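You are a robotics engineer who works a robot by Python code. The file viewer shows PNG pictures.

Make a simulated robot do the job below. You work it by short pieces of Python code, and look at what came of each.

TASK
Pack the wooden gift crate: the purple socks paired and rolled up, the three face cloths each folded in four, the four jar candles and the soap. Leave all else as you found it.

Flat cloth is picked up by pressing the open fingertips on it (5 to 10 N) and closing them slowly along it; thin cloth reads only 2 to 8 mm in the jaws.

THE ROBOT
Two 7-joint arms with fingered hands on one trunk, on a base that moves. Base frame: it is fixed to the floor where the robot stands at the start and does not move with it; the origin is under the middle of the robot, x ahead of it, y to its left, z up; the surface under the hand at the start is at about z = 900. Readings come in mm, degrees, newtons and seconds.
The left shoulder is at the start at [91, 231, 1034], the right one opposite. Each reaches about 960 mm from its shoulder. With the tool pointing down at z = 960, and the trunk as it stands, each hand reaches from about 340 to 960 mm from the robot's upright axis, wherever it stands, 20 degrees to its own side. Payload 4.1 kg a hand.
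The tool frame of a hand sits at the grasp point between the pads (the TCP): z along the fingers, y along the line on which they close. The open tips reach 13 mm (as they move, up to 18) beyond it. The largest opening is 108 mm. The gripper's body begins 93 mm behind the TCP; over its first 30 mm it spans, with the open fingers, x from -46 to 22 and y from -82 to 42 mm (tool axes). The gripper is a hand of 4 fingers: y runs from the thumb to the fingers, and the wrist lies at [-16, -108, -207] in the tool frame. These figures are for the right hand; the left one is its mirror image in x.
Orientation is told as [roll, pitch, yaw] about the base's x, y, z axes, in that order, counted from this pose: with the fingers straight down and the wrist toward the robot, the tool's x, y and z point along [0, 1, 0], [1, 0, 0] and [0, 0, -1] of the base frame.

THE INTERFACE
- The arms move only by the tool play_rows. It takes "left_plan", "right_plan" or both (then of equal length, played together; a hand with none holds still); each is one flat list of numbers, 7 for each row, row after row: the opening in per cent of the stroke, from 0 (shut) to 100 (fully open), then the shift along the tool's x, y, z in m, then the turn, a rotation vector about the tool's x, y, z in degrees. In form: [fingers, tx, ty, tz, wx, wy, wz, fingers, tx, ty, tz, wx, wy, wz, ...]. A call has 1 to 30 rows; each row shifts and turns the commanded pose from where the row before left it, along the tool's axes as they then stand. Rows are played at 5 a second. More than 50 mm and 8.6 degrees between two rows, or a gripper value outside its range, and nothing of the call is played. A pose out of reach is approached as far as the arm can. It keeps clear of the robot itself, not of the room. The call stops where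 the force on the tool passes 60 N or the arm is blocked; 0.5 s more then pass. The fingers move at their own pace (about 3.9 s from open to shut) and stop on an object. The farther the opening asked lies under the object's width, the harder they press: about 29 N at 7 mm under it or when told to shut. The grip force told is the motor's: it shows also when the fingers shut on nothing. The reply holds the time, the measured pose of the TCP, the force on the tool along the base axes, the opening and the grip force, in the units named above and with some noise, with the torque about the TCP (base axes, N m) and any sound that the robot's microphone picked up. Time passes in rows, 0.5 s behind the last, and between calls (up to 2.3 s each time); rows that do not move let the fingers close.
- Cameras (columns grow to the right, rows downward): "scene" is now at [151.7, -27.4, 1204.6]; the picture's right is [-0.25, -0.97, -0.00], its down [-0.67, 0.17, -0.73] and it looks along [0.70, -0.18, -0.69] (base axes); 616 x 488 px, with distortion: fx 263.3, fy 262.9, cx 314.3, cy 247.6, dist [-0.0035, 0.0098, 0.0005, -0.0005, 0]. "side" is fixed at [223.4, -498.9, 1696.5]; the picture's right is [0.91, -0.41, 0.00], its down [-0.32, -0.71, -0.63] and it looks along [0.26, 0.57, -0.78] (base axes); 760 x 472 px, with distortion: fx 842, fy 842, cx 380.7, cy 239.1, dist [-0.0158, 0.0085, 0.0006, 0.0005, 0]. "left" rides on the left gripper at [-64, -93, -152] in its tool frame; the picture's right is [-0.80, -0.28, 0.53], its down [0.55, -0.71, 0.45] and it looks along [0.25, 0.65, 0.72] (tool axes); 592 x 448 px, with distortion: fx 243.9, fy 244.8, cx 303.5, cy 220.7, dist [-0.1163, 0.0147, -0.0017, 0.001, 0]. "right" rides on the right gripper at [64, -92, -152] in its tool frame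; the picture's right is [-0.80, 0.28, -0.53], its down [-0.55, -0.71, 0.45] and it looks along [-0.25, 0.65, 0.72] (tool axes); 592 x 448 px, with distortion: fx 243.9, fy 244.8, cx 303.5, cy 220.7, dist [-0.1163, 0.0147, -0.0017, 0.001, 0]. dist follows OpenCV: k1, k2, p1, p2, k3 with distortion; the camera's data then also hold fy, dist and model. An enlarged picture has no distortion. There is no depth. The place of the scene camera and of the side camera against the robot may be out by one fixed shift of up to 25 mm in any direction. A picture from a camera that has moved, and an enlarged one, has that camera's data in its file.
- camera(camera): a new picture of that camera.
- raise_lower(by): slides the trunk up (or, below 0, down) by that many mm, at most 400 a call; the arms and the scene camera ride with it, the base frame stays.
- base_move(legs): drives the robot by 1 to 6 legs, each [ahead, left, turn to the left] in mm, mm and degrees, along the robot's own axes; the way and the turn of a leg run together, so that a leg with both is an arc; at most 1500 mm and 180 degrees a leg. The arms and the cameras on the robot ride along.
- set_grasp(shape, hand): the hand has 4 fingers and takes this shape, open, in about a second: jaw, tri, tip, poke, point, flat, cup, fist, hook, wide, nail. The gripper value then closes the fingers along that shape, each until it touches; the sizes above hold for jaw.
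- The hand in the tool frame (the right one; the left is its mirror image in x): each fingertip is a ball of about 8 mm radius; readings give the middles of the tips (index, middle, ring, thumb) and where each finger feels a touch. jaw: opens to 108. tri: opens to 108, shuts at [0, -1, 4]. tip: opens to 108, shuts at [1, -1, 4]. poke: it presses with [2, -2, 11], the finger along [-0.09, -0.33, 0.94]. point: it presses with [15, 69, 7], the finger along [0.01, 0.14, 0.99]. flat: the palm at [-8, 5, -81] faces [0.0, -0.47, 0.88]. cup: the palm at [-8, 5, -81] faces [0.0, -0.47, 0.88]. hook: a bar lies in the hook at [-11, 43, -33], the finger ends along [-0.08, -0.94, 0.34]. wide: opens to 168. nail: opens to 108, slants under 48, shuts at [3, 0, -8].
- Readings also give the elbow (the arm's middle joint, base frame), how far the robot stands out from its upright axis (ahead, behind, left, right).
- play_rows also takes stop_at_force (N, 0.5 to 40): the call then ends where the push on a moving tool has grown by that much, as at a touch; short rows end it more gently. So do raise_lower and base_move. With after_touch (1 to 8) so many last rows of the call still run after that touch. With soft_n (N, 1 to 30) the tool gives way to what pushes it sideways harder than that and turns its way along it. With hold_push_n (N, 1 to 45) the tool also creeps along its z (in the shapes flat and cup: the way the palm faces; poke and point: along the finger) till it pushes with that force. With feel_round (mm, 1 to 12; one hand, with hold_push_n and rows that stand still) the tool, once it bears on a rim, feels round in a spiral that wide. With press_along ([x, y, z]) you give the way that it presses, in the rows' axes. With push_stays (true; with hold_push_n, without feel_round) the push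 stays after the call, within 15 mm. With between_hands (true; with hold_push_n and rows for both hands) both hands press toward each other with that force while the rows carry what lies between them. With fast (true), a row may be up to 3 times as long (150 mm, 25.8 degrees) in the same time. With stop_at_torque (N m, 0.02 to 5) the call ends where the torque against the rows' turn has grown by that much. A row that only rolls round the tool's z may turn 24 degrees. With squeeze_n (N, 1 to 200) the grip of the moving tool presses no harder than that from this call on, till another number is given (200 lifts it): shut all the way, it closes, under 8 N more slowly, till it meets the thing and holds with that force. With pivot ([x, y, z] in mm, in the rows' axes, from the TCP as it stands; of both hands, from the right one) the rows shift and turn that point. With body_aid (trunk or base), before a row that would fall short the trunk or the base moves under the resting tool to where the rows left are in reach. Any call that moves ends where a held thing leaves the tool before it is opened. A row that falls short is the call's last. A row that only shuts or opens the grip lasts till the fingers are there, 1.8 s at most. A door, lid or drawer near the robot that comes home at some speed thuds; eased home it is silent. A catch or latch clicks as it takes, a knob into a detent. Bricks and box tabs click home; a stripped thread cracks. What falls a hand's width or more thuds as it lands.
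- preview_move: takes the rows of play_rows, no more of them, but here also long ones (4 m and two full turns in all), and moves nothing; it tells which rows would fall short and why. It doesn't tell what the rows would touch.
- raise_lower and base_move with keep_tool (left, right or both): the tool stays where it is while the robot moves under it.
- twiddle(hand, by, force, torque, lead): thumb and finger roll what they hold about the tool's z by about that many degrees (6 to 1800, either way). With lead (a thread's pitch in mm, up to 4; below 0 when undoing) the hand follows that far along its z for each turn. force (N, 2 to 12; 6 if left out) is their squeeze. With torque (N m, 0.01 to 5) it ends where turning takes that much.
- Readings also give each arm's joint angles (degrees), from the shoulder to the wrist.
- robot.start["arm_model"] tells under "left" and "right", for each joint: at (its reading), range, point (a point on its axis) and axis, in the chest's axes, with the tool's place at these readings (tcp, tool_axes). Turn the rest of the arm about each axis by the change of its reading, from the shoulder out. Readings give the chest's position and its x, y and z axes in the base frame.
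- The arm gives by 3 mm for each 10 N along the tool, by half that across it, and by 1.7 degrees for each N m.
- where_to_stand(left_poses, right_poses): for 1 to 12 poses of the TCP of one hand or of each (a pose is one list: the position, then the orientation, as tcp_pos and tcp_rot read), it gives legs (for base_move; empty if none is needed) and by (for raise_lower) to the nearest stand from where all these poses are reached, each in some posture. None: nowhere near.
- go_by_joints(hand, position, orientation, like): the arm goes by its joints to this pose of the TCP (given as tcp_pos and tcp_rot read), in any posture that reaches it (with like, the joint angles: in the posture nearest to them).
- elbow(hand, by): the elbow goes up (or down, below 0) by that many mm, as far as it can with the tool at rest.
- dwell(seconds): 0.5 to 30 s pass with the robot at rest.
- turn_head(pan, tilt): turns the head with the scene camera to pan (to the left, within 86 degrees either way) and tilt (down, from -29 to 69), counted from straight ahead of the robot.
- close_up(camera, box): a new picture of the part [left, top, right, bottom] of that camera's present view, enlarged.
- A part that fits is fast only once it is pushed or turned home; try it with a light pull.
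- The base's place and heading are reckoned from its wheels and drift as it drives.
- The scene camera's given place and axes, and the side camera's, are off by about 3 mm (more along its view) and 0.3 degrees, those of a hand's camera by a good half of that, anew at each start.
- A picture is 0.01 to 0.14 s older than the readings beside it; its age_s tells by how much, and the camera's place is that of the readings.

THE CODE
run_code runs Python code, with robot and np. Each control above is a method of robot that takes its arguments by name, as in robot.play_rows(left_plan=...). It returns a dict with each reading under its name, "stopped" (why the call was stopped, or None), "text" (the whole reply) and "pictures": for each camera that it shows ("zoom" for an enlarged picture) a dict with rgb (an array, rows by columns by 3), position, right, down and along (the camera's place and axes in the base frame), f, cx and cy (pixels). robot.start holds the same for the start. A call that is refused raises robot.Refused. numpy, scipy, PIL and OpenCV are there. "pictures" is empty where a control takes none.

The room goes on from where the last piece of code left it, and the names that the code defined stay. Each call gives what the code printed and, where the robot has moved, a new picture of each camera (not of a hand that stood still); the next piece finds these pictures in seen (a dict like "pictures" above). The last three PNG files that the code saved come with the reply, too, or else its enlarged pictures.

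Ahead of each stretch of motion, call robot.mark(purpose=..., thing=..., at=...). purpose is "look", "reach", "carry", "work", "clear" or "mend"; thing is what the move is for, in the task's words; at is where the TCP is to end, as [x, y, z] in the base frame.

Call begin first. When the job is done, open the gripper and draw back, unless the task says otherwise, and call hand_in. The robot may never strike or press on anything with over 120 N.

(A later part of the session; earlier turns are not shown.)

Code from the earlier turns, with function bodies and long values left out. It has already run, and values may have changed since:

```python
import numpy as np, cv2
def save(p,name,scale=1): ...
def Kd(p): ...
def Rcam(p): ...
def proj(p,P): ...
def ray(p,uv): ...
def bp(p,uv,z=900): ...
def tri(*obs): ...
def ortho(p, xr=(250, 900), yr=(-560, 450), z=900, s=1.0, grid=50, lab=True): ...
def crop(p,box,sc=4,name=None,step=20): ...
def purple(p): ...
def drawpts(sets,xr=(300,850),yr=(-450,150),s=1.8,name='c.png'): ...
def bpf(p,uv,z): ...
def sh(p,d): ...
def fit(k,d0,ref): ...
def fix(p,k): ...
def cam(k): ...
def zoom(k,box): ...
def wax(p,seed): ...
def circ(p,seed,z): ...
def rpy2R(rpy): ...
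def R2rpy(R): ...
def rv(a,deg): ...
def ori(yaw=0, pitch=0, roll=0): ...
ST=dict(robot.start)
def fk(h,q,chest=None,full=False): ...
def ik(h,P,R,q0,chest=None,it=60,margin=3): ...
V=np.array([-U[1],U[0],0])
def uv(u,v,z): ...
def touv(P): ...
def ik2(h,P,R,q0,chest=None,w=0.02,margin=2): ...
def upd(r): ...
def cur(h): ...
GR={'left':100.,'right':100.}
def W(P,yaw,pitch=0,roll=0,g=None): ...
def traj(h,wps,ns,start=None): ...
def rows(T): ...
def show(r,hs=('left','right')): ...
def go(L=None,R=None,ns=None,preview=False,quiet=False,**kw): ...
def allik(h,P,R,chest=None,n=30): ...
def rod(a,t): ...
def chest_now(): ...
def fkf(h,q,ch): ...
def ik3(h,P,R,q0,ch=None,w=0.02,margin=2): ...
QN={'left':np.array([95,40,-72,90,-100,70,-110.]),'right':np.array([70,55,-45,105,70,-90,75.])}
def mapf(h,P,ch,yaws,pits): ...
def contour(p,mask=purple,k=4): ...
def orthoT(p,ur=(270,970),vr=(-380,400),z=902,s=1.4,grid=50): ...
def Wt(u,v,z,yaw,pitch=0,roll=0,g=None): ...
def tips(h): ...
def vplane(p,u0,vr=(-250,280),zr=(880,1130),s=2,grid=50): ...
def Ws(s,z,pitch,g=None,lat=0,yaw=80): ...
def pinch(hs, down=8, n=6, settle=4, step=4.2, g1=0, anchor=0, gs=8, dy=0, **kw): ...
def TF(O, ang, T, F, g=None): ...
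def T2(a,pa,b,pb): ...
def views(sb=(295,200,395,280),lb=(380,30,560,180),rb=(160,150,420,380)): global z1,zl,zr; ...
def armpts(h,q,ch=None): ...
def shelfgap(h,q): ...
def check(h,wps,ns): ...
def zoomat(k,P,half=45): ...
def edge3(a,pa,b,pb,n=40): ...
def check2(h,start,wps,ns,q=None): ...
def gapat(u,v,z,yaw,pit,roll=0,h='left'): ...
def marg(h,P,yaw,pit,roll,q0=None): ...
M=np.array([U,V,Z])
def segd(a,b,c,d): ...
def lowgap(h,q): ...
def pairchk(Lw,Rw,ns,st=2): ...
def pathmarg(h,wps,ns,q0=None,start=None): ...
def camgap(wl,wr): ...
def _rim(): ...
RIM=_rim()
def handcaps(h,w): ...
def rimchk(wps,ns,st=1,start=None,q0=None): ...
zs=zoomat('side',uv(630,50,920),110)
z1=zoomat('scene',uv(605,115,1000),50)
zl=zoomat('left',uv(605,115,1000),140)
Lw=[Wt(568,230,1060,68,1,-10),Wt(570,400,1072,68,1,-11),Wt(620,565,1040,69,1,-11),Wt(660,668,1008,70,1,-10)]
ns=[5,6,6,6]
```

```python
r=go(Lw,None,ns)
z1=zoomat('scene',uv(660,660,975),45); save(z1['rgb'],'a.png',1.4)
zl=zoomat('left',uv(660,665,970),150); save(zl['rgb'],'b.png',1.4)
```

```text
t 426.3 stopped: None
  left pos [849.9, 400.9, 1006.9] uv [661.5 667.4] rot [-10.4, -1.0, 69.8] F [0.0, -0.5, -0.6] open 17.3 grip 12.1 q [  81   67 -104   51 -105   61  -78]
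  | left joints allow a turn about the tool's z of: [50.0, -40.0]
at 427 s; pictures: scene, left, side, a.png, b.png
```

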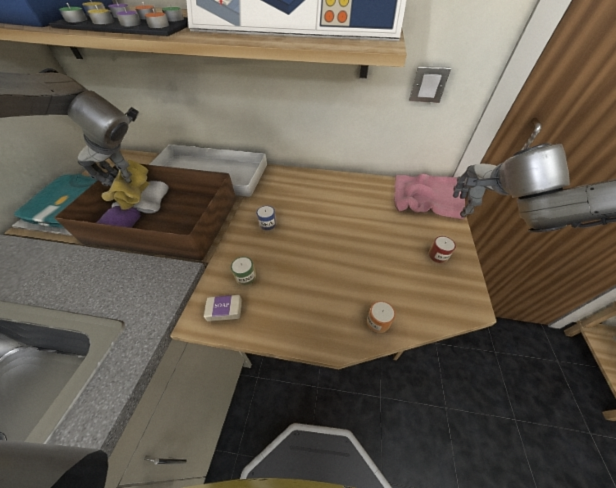

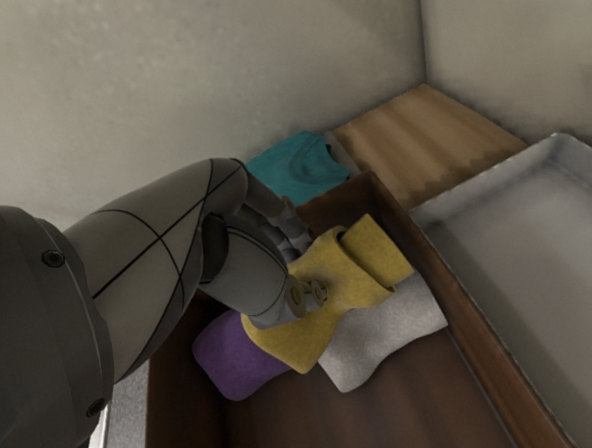

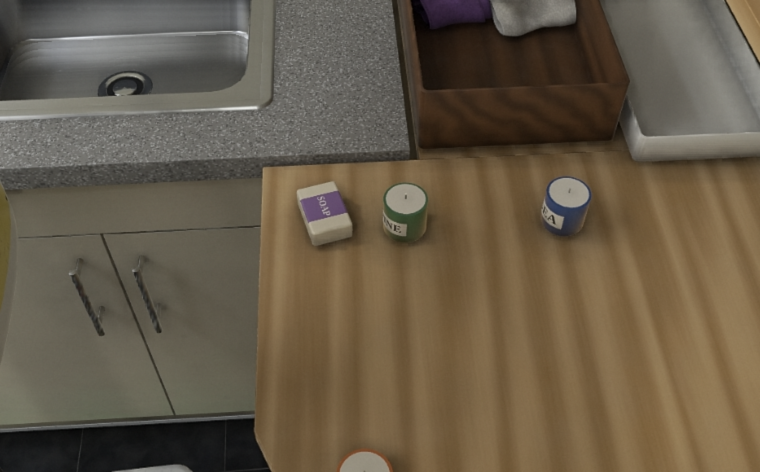

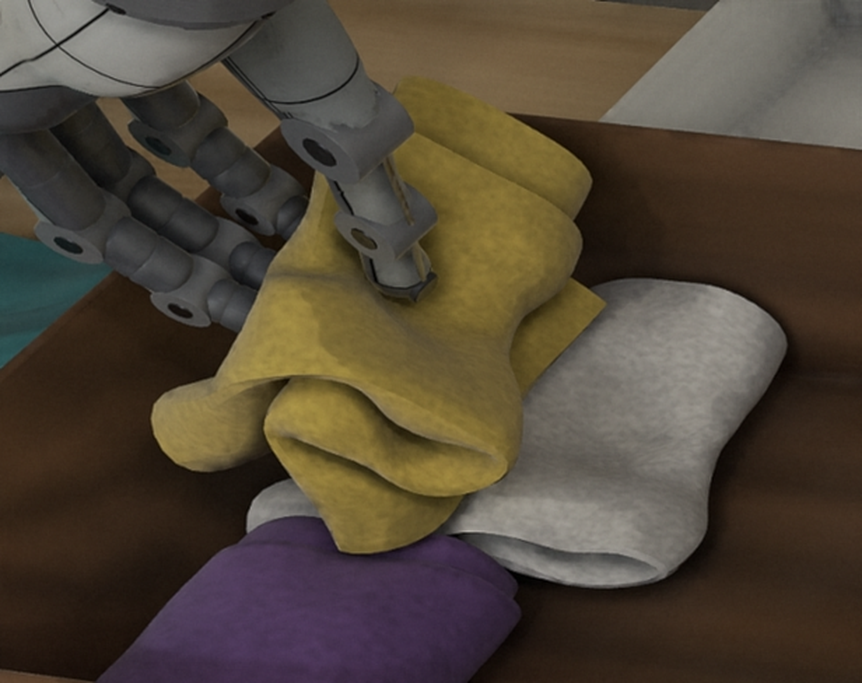

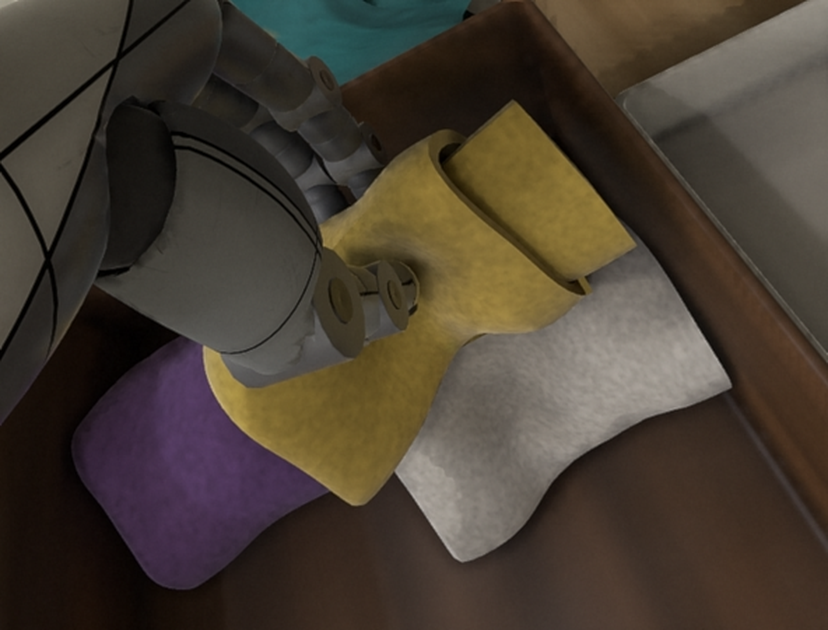

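```python
def onu(p,px,u):
    o=touv(np.array(p['position'],float)); P=touv(bp(p,px,900)); d=P-o; return (o+d*(u-o[0])/d[0]).round()
for nm,px,us in (('far low corner',(605,305),(715,725,735)),('near low corner',(340,550),(590,600,610)),('near top-left',(175,465),(595,605)),('near right fold',(510,470),(590,600)),('far right inner',(590,185),(735,745)),('near low mid',(268,425),(590,600))):
    print(nm,[onu(z1,np.array(px)/1.4,u).tolist() for u in us])
print(T2(z1,np.array((590,185))/1.4,zl,np.array((635,245))/1.4))
print(T2(z1,np.array((510,470))/1.4,zl,np.array((358,503))/1.4))
```

```text
far low corner [[[715.0, 622.0, 2063.0]], [[725.0, 632.0, 2073.0]], [[735.0, 642.0, 2083.0]]]
near low corner [[[590.0, 497.0, 1938.0]], [[600.0, 507.0, 1948.0]], [[610.0, 517.0, 1958.0]]]
near top-left [[[595.0, 502.0, 1943.0]], [[605.0, 512.0, 1953.0]]]
near right fold [[[590.0, 497.0, 1938.0]], [[600.0, 507.0, 1948.0]]]
far right inner [[[735.0, 642.0, 2083.0]], [[745.0, 652.0, 2093.0]]]
near low mid [[[590.0, 497.0, 1938.0]], [[600.0, 507.0, 1948.0]]]
([729.9, 638.9, 988.3], [2.2, 2.2])
([619.9, 611.7, 964.7], [1.7, 1.7])
at 427 s; pictures: none, as the robot has not moved
```

```python
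def onu(p,px,u,ax=0):
    o=M@np.array(p['position'],float); d=M@ray(p,px)[0]; return (o+d*(u-o[ax])/d[ax]).round()
for nm,px,us in (('far low corner',(605,305),(715,725,735)),('near low corner',(340,550),(600,610,620)),('near top-left',(175,465),(600,610,620)),('near low mid',(268,425),(600,610,620))):
    print(nm,[onu(z1,np.array(px)/1.4,u).tolist() for u in us])
```

```text
far low corner [[715.0, 647.0, 951.0], [725.0, 657.0, 942.0], [735.0, 668.0, 934.0]]
near low corner [[600.0, 670.0, 942.0], [610.0, 684.0, 931.0], [620.0, 697.0, 921.0]]
near top-left [[600.0, 707.0, 971.0], [610.0, 721.0, 961.0], [620.0, 735.0, 950.0]]
near low mid [[600.0, 663.0, 991.0], [610.0, 676.0, 982.0], [620.0, 689.0, 972.0]]
at 427 s; pictures: none, as the robot has not moved
```

```python
print(QN)
def rimgap(u,v,z,yaw,pit,roll,g,q0=None):
    w=Wt(u,v,z,yaw,pit,roll,g); m,q=marg('left',w[:3],yaw,pit,roll,q0); gm=1e9
    for a,b,rad in armpts('left',q)+handcaps('left',w):
        P=a+np.linspace(0,1,14)[:,None]*(b-a); gm=min(gm,np.linalg.norm(P[:,None]-RIM[None],axis=2).min()-rad)
    return m,int(gm),int(shelfgap('left',q))
qq=[100.6,79.2,-114.7,108.0,-113.7,34.4,-103.6]
for (u,v) in ((567,570),(567,515),(567,460),(567,420),(665,425),(550,470),(550,530)):
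    print((u,v),[(yaw,rimgap(u,v,945,yaw,0,0,60,qq)) for yaw in (-20,0,20,45,70)])
```

```text
{'left': array([  80.,   35.,  -80.,   70., -105.,   50., -130.]), 'right': array([ 60.,  45., -65.,  95.,  45., -65.,  65.])}
(567, 570) [(-20, (-99, -3, 208)), (0, (33, -2, 170)), (20, (35, 6, 145)), (45, (35, 24, 118)), (70, (34, 28, 92))]
(567, 515) [(-20, (10, -3, 192)), (0, (35, -1, 155)), (20, (36, 6, 138)), (45, (35, 24, 113)), (70, (34, 29, 89))]
(567, 460) [(-20, (30, -3, 161)), (0, (36, -1, 148)), (20, (36, 6, 134)), (45, (35, 4, 110)), (70, (33, -3, 87))]
(567, 420) [(-20, (34, -2, 151)), (0, (33, -1, 144)), (20, (36, -18, 132)), (45, (35, -11, 109)), (70, (33, -4, 87))]
(665, 425) [(-20, (22, 17, 104)), (0, (37, 4, 79)), (20, (37, -13, 68)), (45, (36, -16, 56)), (70, (36, -9, 50))]
(550, 470) [(-20, (30, -20, 175)), (0, (35, -18, 162)), (20, (35, -10, 148)), (45, (35, 8, 123)), (70, (33, 6, 98))]
(550, 530) [(-20, (6, -18, 212)), (0, (35, -17, 171)), (20, (36, -10, 153)), (45, (35, 7, 127)), (70, (34, 11, 100))]
at 427 s; pictures: none, as the robot has not moved
```

```python
Lw=[Wt(661,628,1003,70,1,-10),Wt(661,590,986,70,1,-10),Wt(661,553,957,70,1,-9),Wt(661,545,942,70,1,-8)]
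ns=[3,3,4,3]
check('left',Lw,ns); rimchk(Lw,ns,st=2)
robot.mark(purpose='carry',thing='yellow face cloth (folded in four)',at=uv(661,545,936).tolist())
r=go(Lw,None,ns)
z1=zoomat('scene',uv(660,555,935),45); save(z1['rgb'],'a.png',1.4)
zl=zoomat('left',uv(660,550,925),150); save(zl['rgb'],'b.png',1.4)
zs=zoomat('side',uv(660,550,925),100); save(zs['rgb'],'c.png',1.2)
```

```text
left shelf/wall gap [29, 26, 25, 31, 41, 52, 62, 64]
rim gap [45, 64, 65, 67, 68, 68, 68]
t 430.5 stopped: None
  left pos [807.2, 286.2, 942.3] uv [660.6 545. ] rot [-8.1, -0.7, 70.0] F [-0.1, -1.4, 2.0] open 17.3 grip 12.0 q [  81   59 -106   62 -109   68  -60]
  | left joints allow a turn about the tool's z of: [70.0, -50.0]
at 431 s; pictures: scene, left, side, a.png, b.png, c.png
```

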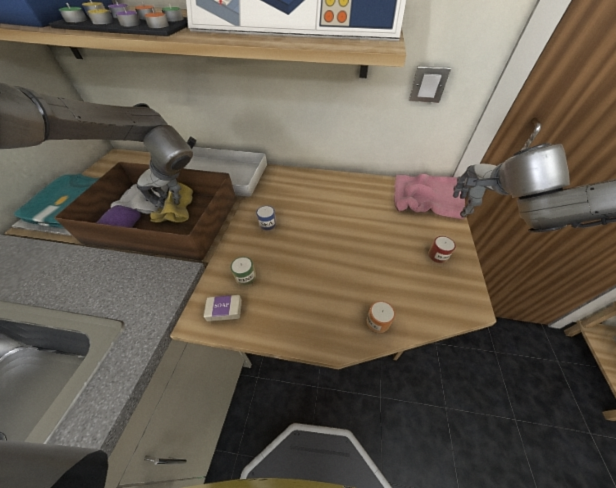

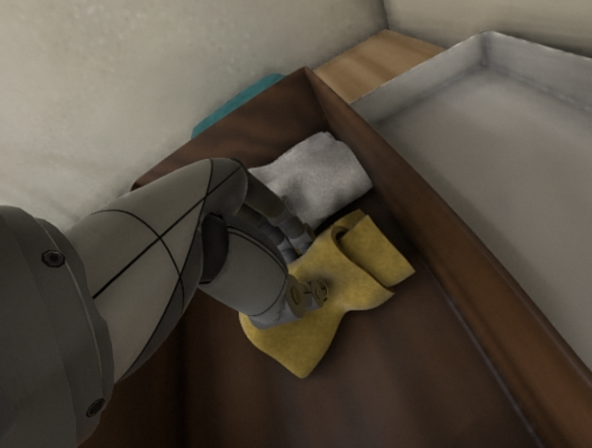

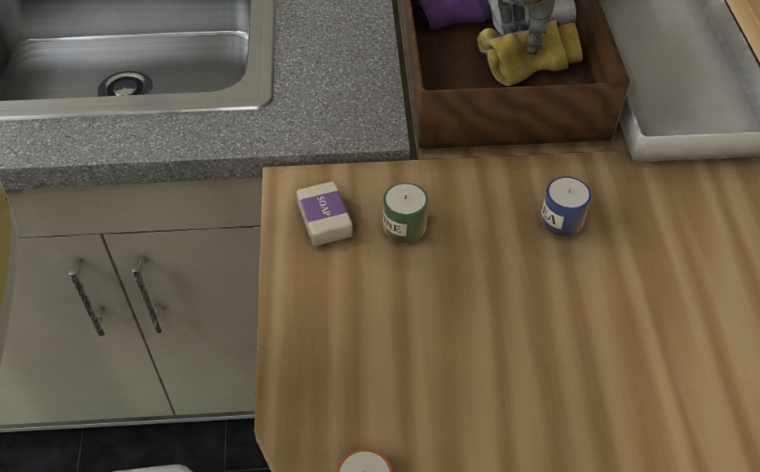

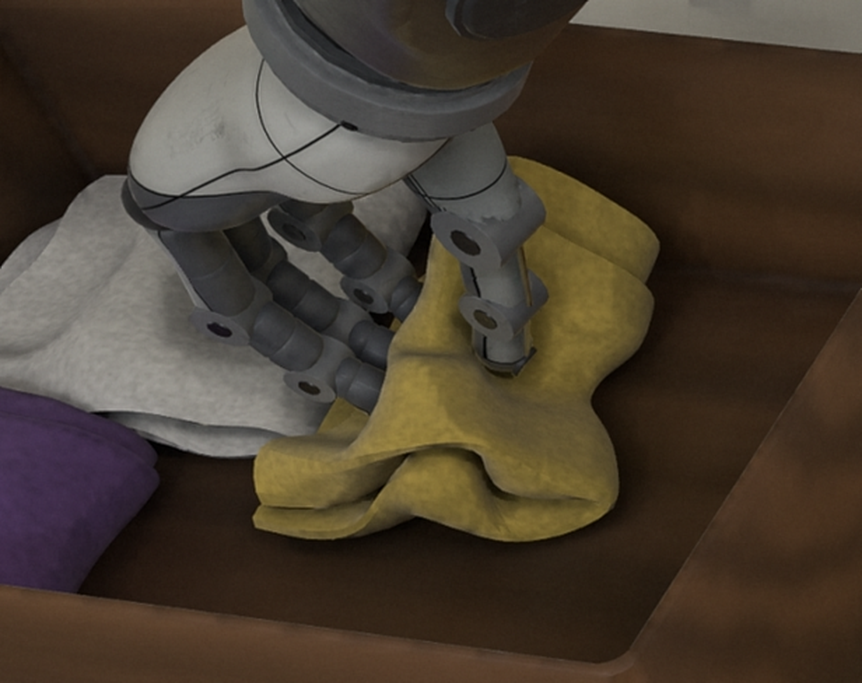

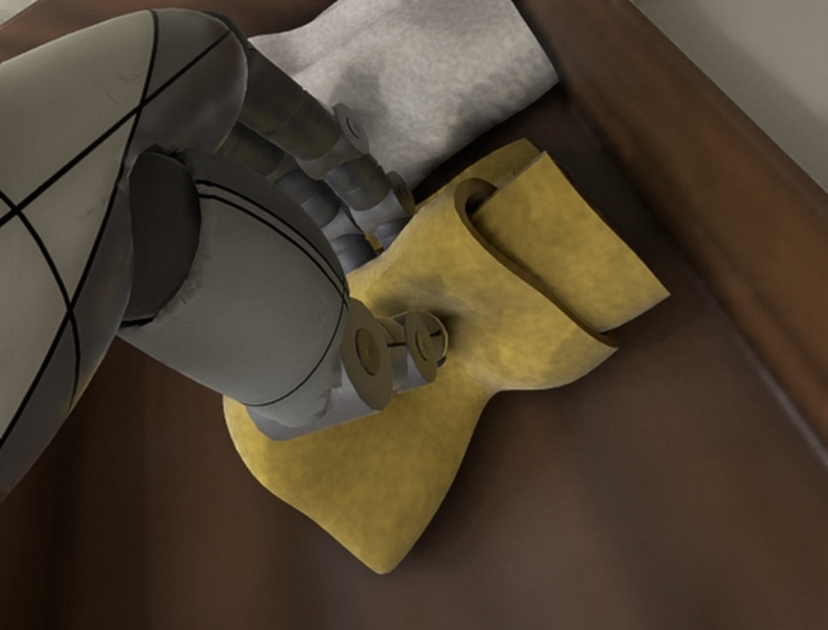

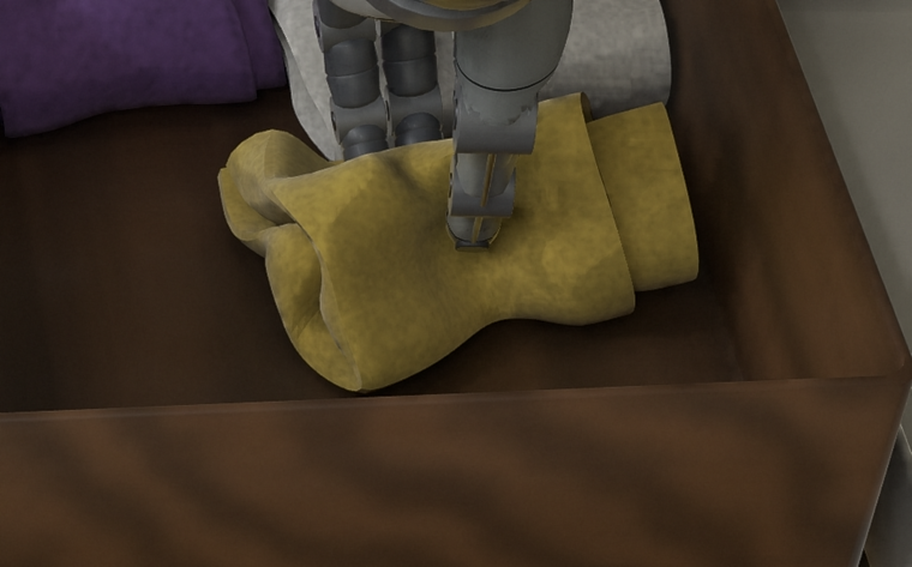

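```python
robot.mark(purpose='clear',thing='yellow face cloth (folded in four)',at=uv(650,535,1000).tolist())
R=rpy2R(ST['left_tcp_rot']); dn=R.T@np.array([0,0,-0.003]); sh=R.T@(-V*0.0006)
p=[[12,*dn,0,0,0]]*2+[[g,*sh,0,0,0] for g in np.linspace(16,64,12)]+[[64,0,0,0,0,0,0]]*1
r=upd(robot.play_rows(left_plan=np.array(p,float).ravel().tolist(),hold_push_n=3)); GR['left']=64.; show(r,('left',))
z1=zoomat('scene',uv(660,555,935),45); save(z1['rgb'],'a.png',1.4)
zl=zoomat('left',uv(660,550,925),150); save(zl['rgb'],'b.png',1.4)
print(tips('left'))
```

```text
t 435.2 stopped: None
  left pos [805.4, 279.4, 933.5] uv [661.3 538. ] rot [-7.9, -1.2, 70.0] F [0.6, -0.3, 2.1] open 69.3 grip 0.1 q [  80   58 -106   61 -110   68  -59]
  | left joints allow a turn about the tool's z of: [70.0, -50.0]
Traceback (most recent call last):
  File "code189", line 5, in <module>
    z1=zoomat('scene',uv(660,555,935),45); save(z1['rgb'],'a.png',1.4)
  File "code72", line 6, in zoomat
    p=cam(k); c=proj(p,P)[0]; H,Wd=p['rgb'].shape[:2]; hw=half; hh=half*H/Wd
  File "code6", line 6, in cam
    def cam(k): return fix(robot.camera(camera=k)['pictures'][k],k)
                       ~~~^^^^^^^^^^^^^^^^^^^^^^^^^^^^^^^^^^^^^^^^^
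  File "code6", line 3, in fix
    if k=='scene': return sh(p,dsc)
                          ~~^^^^^^^
TypeError: 'numpy.ndarray' object is not callable
at 435 s; pictures: scene, left, side
```

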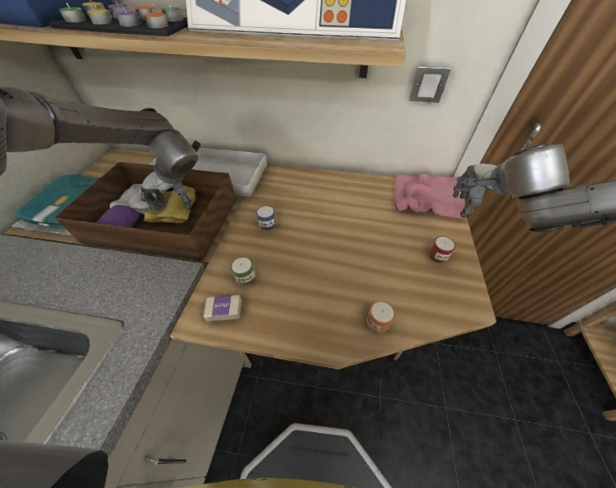

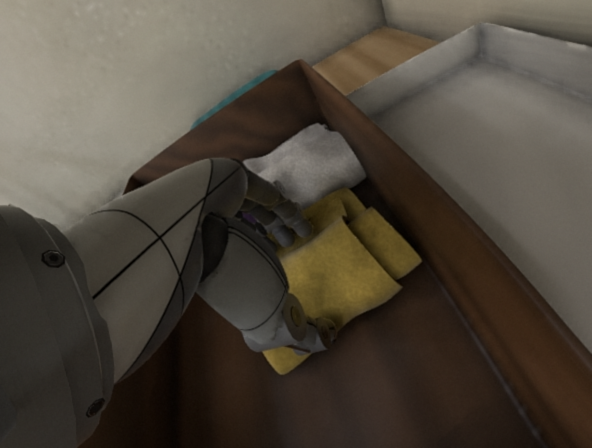

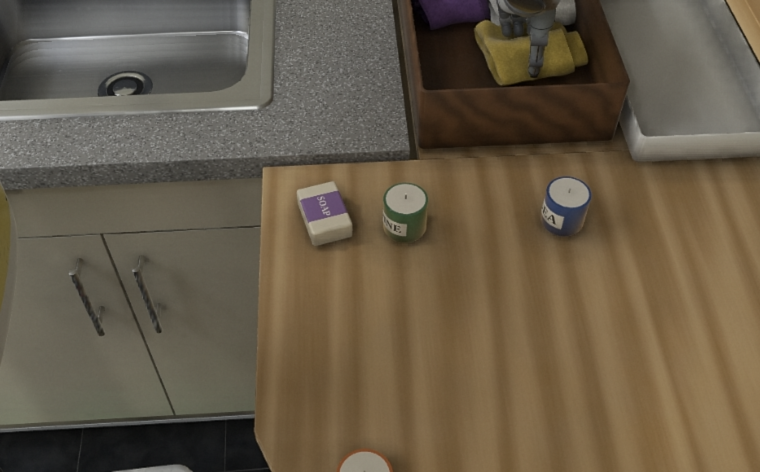

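```python
def sh(p,d):
    q=dict(p); q['position']=np.array(p['position'],float)+d; return q
z1=zoomat('scene',uv(660,555,935),45); save(z1['rgb'],'a.png',1.4)
zl=zoomat('left',uv(660,550,925),150); save(zl['rgb'],'b.png',1.4)
zr=zoomat('right',uv(800,-200,915),62); save(zr['rgb'],'c.png',1.8)
print(tips('left'))
```

```text
[[671.1 579.8 931.7]
 [652.7 582.1 928.3]
 [634.4 581.1 930.6]
 [657.1 495.6 929.1]]
at 435 s; pictures: a.png, b.png, c.png
```

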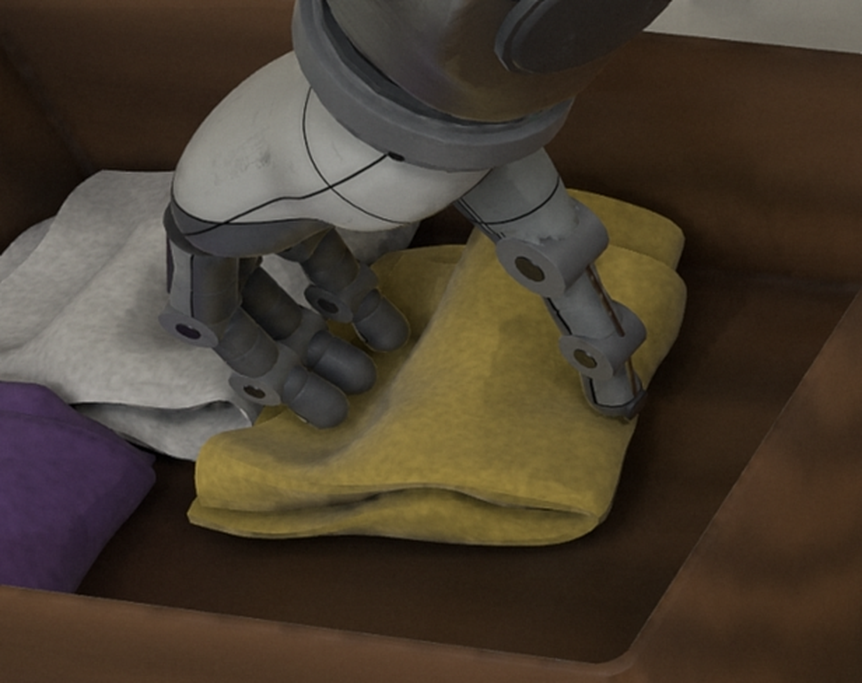

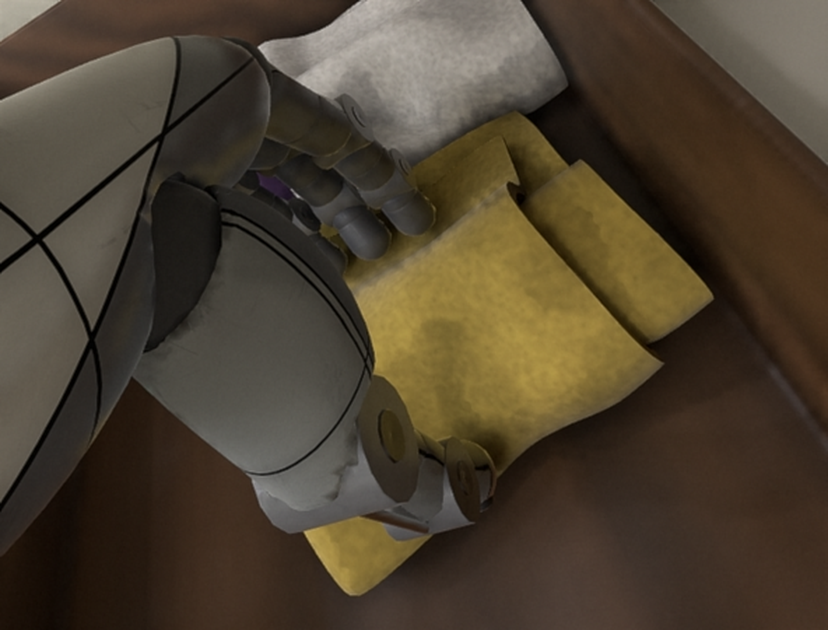

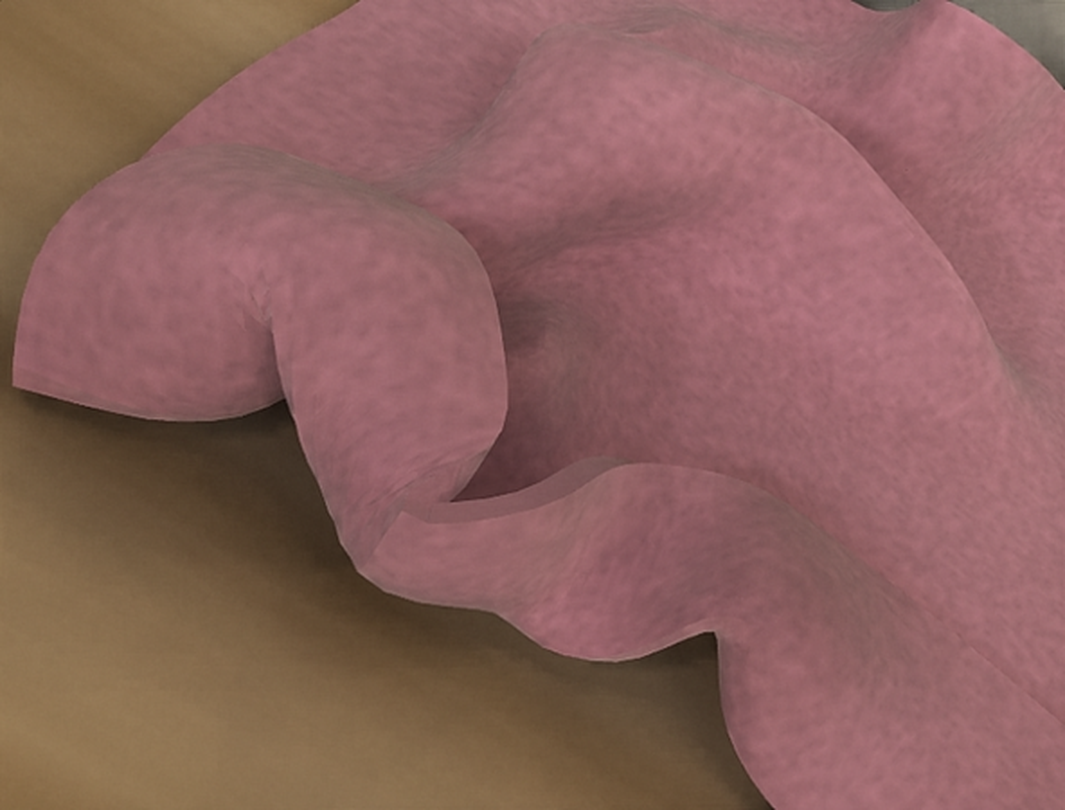

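```python
zr2=zoomat('right',uv(850,-240,910),120)
z2=zoomat('scene',uv(860,-240,905),55); save(z2['rgb'],'a.png',1.5); save(zr2['rgb'],'b.png',1.5)
Lw=[Wt(657,537,985,70,1,-10,64),Wt(605,480,1052,48,0,-11,50),Wt(570,345,1056,-5,0,-10,32),Wt(570,337,1053,-10,0,-10,30)]
Rw=[Wt(720,-255,1006,-20,7,0,46),Wt(775,-190,990,-20,4,0,48),Wt(812,-157,965,-20,2,0,48),Wt(815,-154,952,-20,2,0,48)]
ns=[4,6,8,3]
pairchk(Lw,Rw,ns); rimchk(Lw,ns,st=2)
go(Lw,Rw,ns,preview=True)
print(pathmarg('left',Lw,ns),pathmarg('right',Rw,ns))
check2('right',Wt(815,-154,922,-20,2,0,48),[Wt(765,-40,922,-20,2,0),Wt(570,86,922,-20,2,0)],[8,12],q=pathmarg('right',Rw,ns)[2])
```

```text
0 arms 326 | shelf 71 214 | low ('table', 109) ('berry', 118)
2 arms 326 | shelf 55 206 | low ('table', 128) ('berry', 118)
4 arms 326 | shelf 30 190 | low ('table', 160) ('berry', 118)
6 arms 326 | shelf 24 168 | low ('table', 187) ('berry', 119)
8 arms 325 | shelf 45 142 | low ('table', 214) ('berry', 124)
10 arms 325 | shelf 75 126 | low ('table', 227) ('berry', 120)
12 arms 325 | shelf 99 119 | low ('pine', 223) ('berry', 117)
14 arms 325 | shelf 119 115 | low ('pine', 205) ('berry', 116)
16 arms 326 | shelf 127 114 | low ('pine', 194) ('berry', 114)
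18 arms 326 | shelf 127 115 | low ('pine', 189) ('berry', 111)
20 arms 326 | shelf 125 121 | low ('pine', 186) ('berry', 102)
21 arms 326 | shelf 125 123 | low ('pine', 186) ('berry', 101)
rim gap [66, 69, 70, 79, 81, 70, 52, 41, 43, 40, 39]
left max step 22.2 max turn 8.2
right max step 16.9 max turn 0.6
every row is in reach
left fingertips at the last pose, as now bent (base frame): [[691.0, 106.0, 1051.0], [696.0, 124.0, 1048.0], [698.0, 141.0, 1049.0], [610.0, 133.0, 1050.0]]
right fingertips at the last pose, as now bent (base frame): [[746.0, -427.0, 949.0], [740.0, -445.0, 948.0], [734.0, -461.0, 953.0], [682.0, -417.0, 948.0]]
(35, 36, [88.0, 81.0, -98.0, 107.0, -113.0, 41.0, -110.0]) (25, 46, [79.0, 42.0, -100.0, 74.0, 51.0, -42.0, 79.0])
right gap [137, 140, 124, 111, 109, 113, 128, 153, 182, 207, 217, 217] 
   margin [47, 47, 48, 49, 50, 50, 51, 45, 39, 34, 33, 33]
at 435 s; pictures: scene, side, a.png, b.png
```

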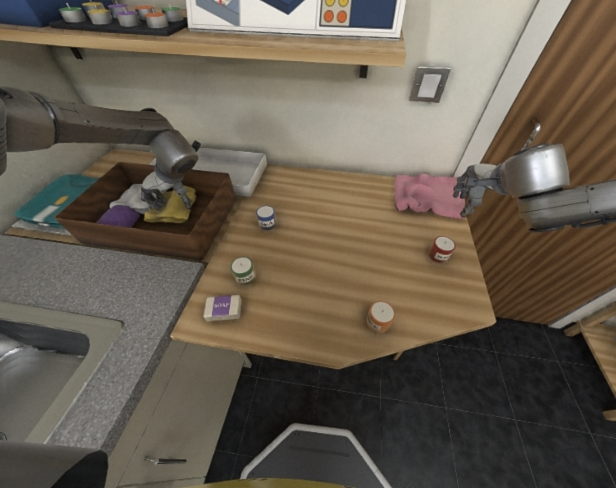

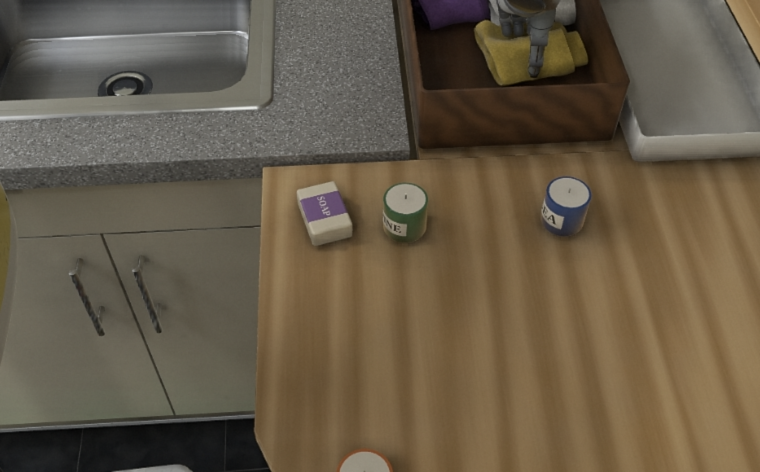

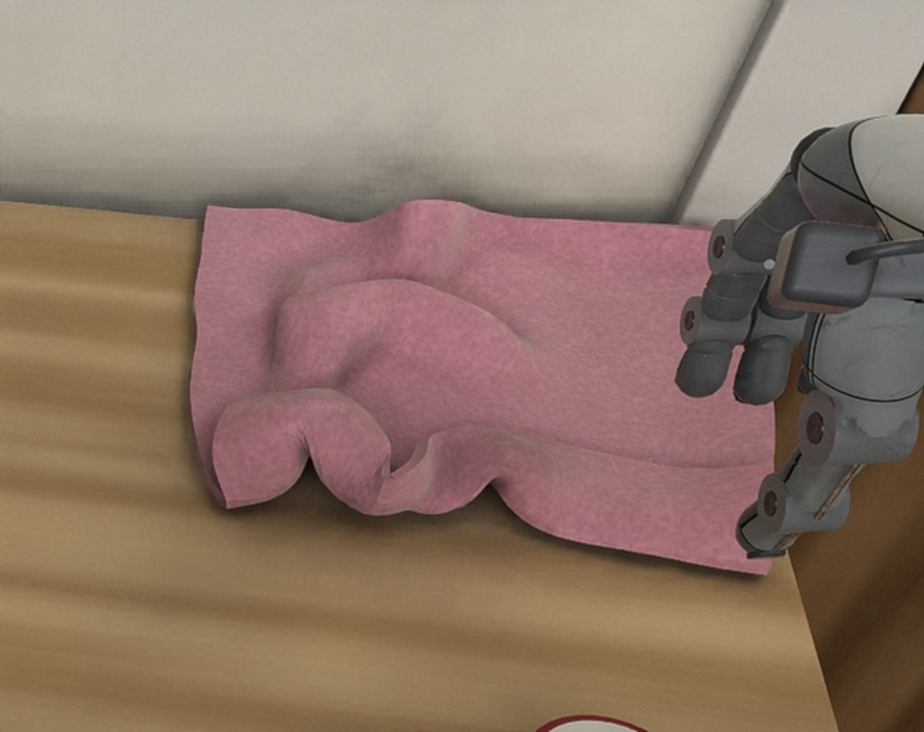

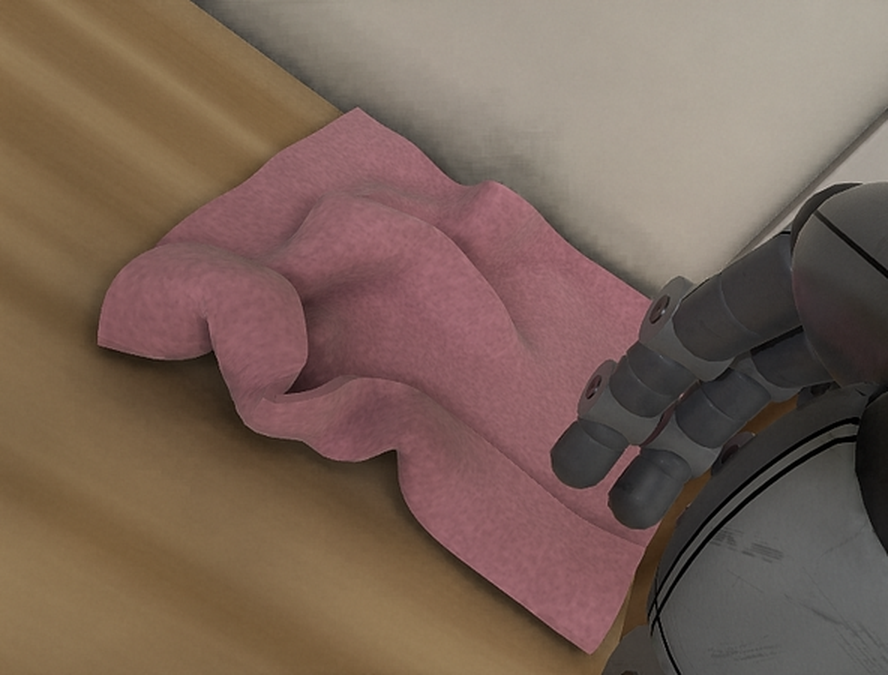

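```python
Lw=[Wt(657,537,985,69,1,-10,64),Wt(605,480,1054,46,0,-11,50),Wt(570,345,1060,-3,0,-10,32),Wt(570,337,1058,-10,0,-10,30)]
robot.mark(purpose='reach',thing='pink face cloth',at=uv(815,-154,952).tolist())
r=go(Lw,Rw,ns)
zc=zoomat('scene',uv(640,590,925),62); save(zc['rgb'],'a.png',1.6)
zr=zoomat('right',uv(830,-170,915),130); save(zr['rgb'],'b.png',1.5)
z2=zoomat('scene',uv(840,-200,905),55); save(z2['rgb'],'c.png',1.4)
print(tips('right'))
```

```text
t 440.5 stopped: None
  left pos [651.3, 122.7, 1058.8] uv [570.1 338.1] rot [-10.2, 0.4, -9.8] F [0.1, 1.0, 0.0] open 35.3 grip 0.1 q [  95   81 -106  108 -112   38 -108]
  right pos [713.3, -425.4, 952.4] uv [ 815.8 -155.8] rot [-0.1, -1.9, -20.2] F [-0.8, 2.4, -1.5] open 50.6 grip 0.1 q [  91   39 -124   75   54  -30   94]
  | left joints allow a turn about the tool's z of: [10.0, -330.0] | right joints allow a turn about the tool's z of: [70.0, -30.0]
[[ 847.9 -147.   949.9]
 [ 849.9 -165.5  949.6]
 [ 849.8 -182.5  953.5]
 [ 781.3 -158.1  948.4]]
at 441 s; pictures: scene, right, left, side, a.png, b.png, c.png
```

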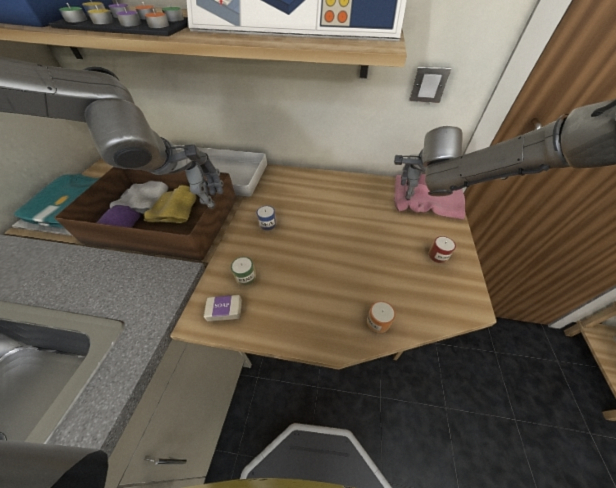

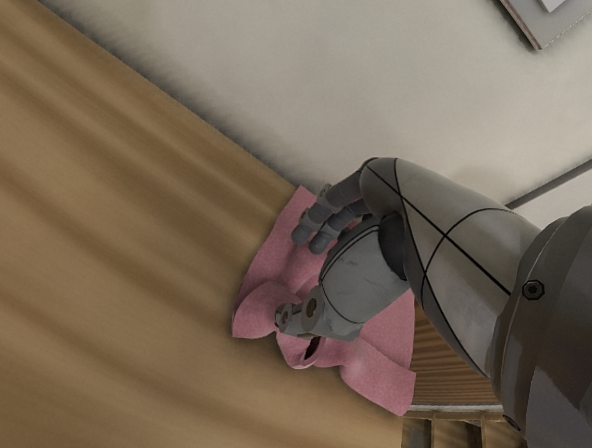

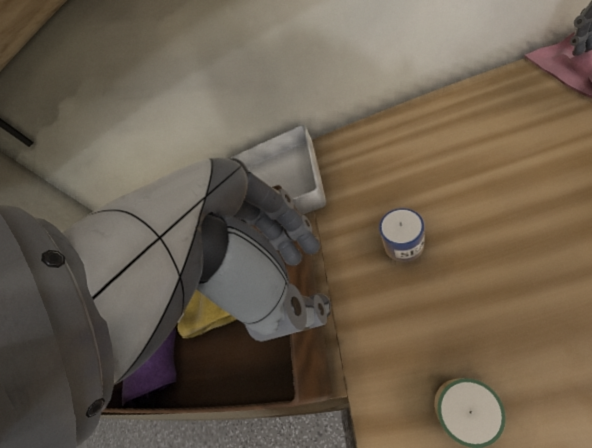

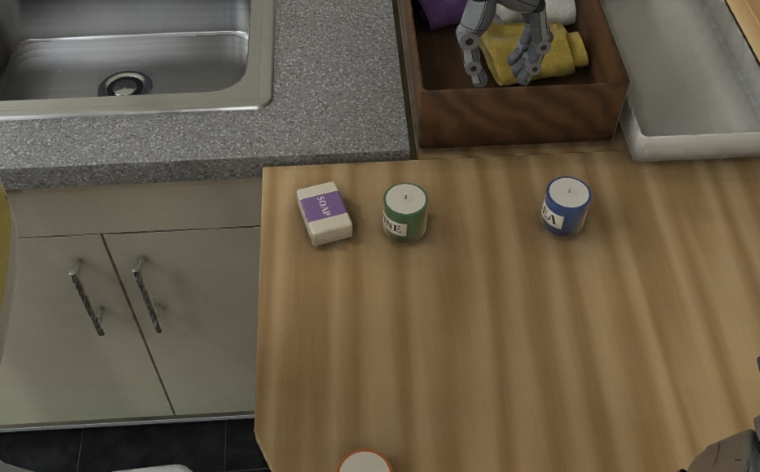

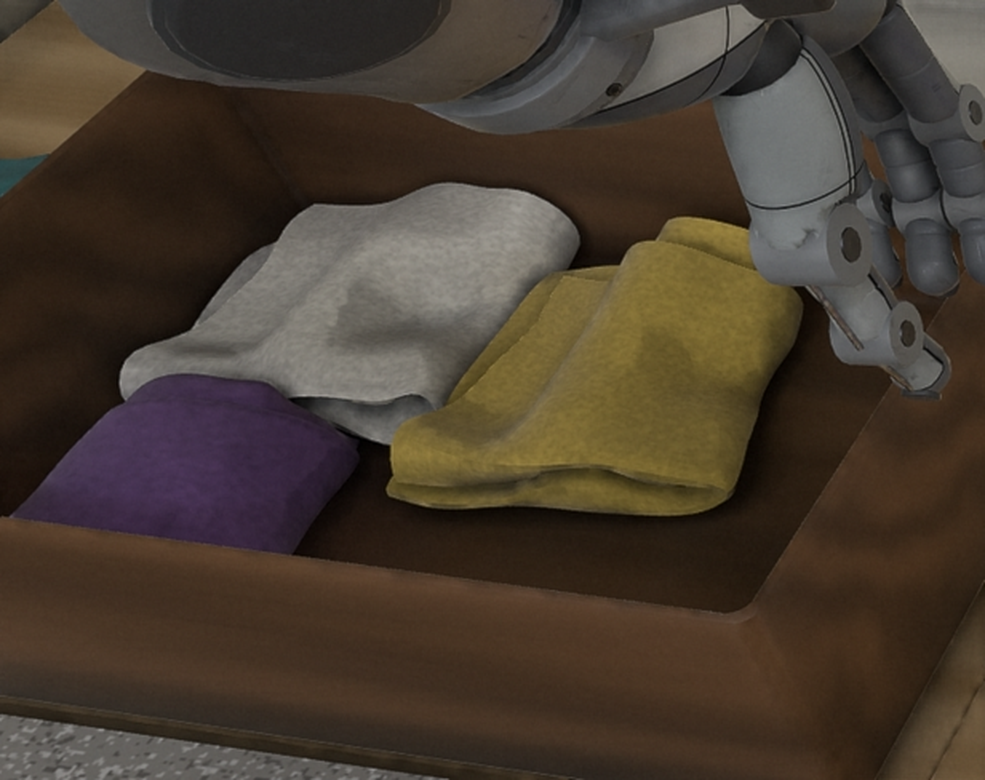

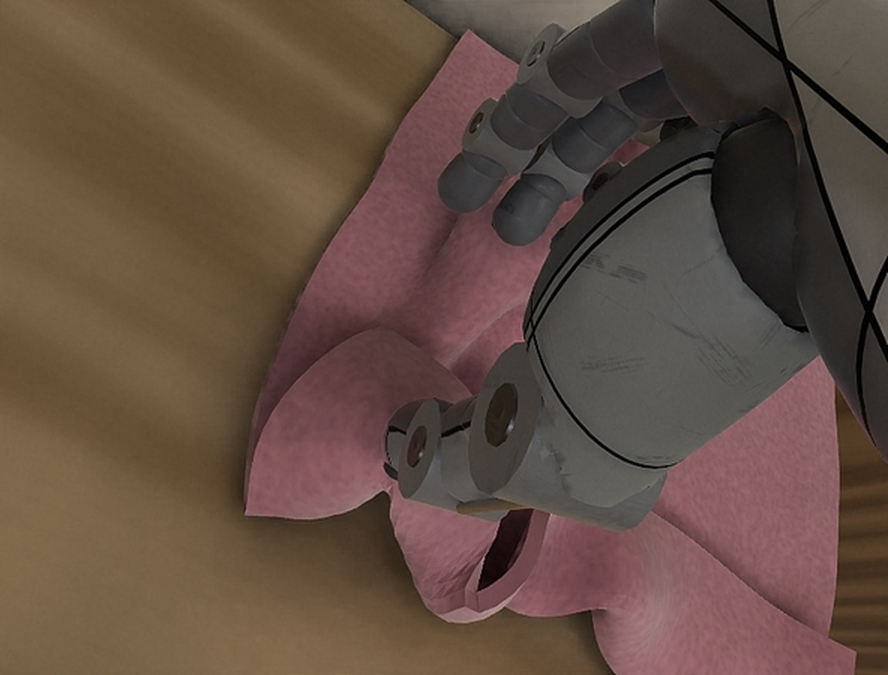

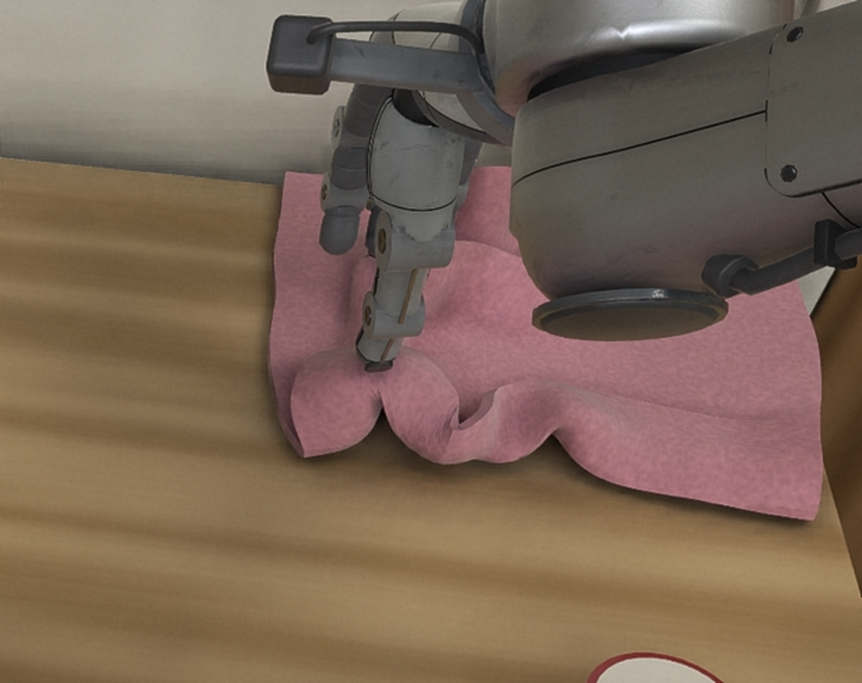

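```python
robot.mark(purpose='work',thing='pink face cloth (slide it to the middle of the table)',at=uv(570,88,918).tolist())
r=go(None,[Wt(816,-149,926,-20,2,0,48)],[4],quiet=True)
z0=926
Rw=[Wt(816,-149,z0,-20,2,0),Wt(790,-80,z0,-20,2,0),Wt(752,-18,z0,-20,2,0)]
r=go(None,Rw,[4,5,4],hold_push_n=4)
z2=zoomat('scene',uv(790,-110,905),62); save(z2['rgb'],'a.png',1.4)
save(orthoT(cam('scene'),(480,970),(-360,200),903,1.8,50),'b.png',1)
```

```text
t 444.9 stopped: None
  right pos [700.6, -275.0, 922.4] uv [752.4 -18.8] rot [0.3, -1.8, -19.7] F [0.8, -0.3, 3.3] open 50.6 grip 0.1 q [  88   30 -116   82   45  -44  106]
  | right joints allow a turn about the tool's z of: [70.0, -90.0]
at 445 s; pictures: scene, right, side, a.png, b.png
```

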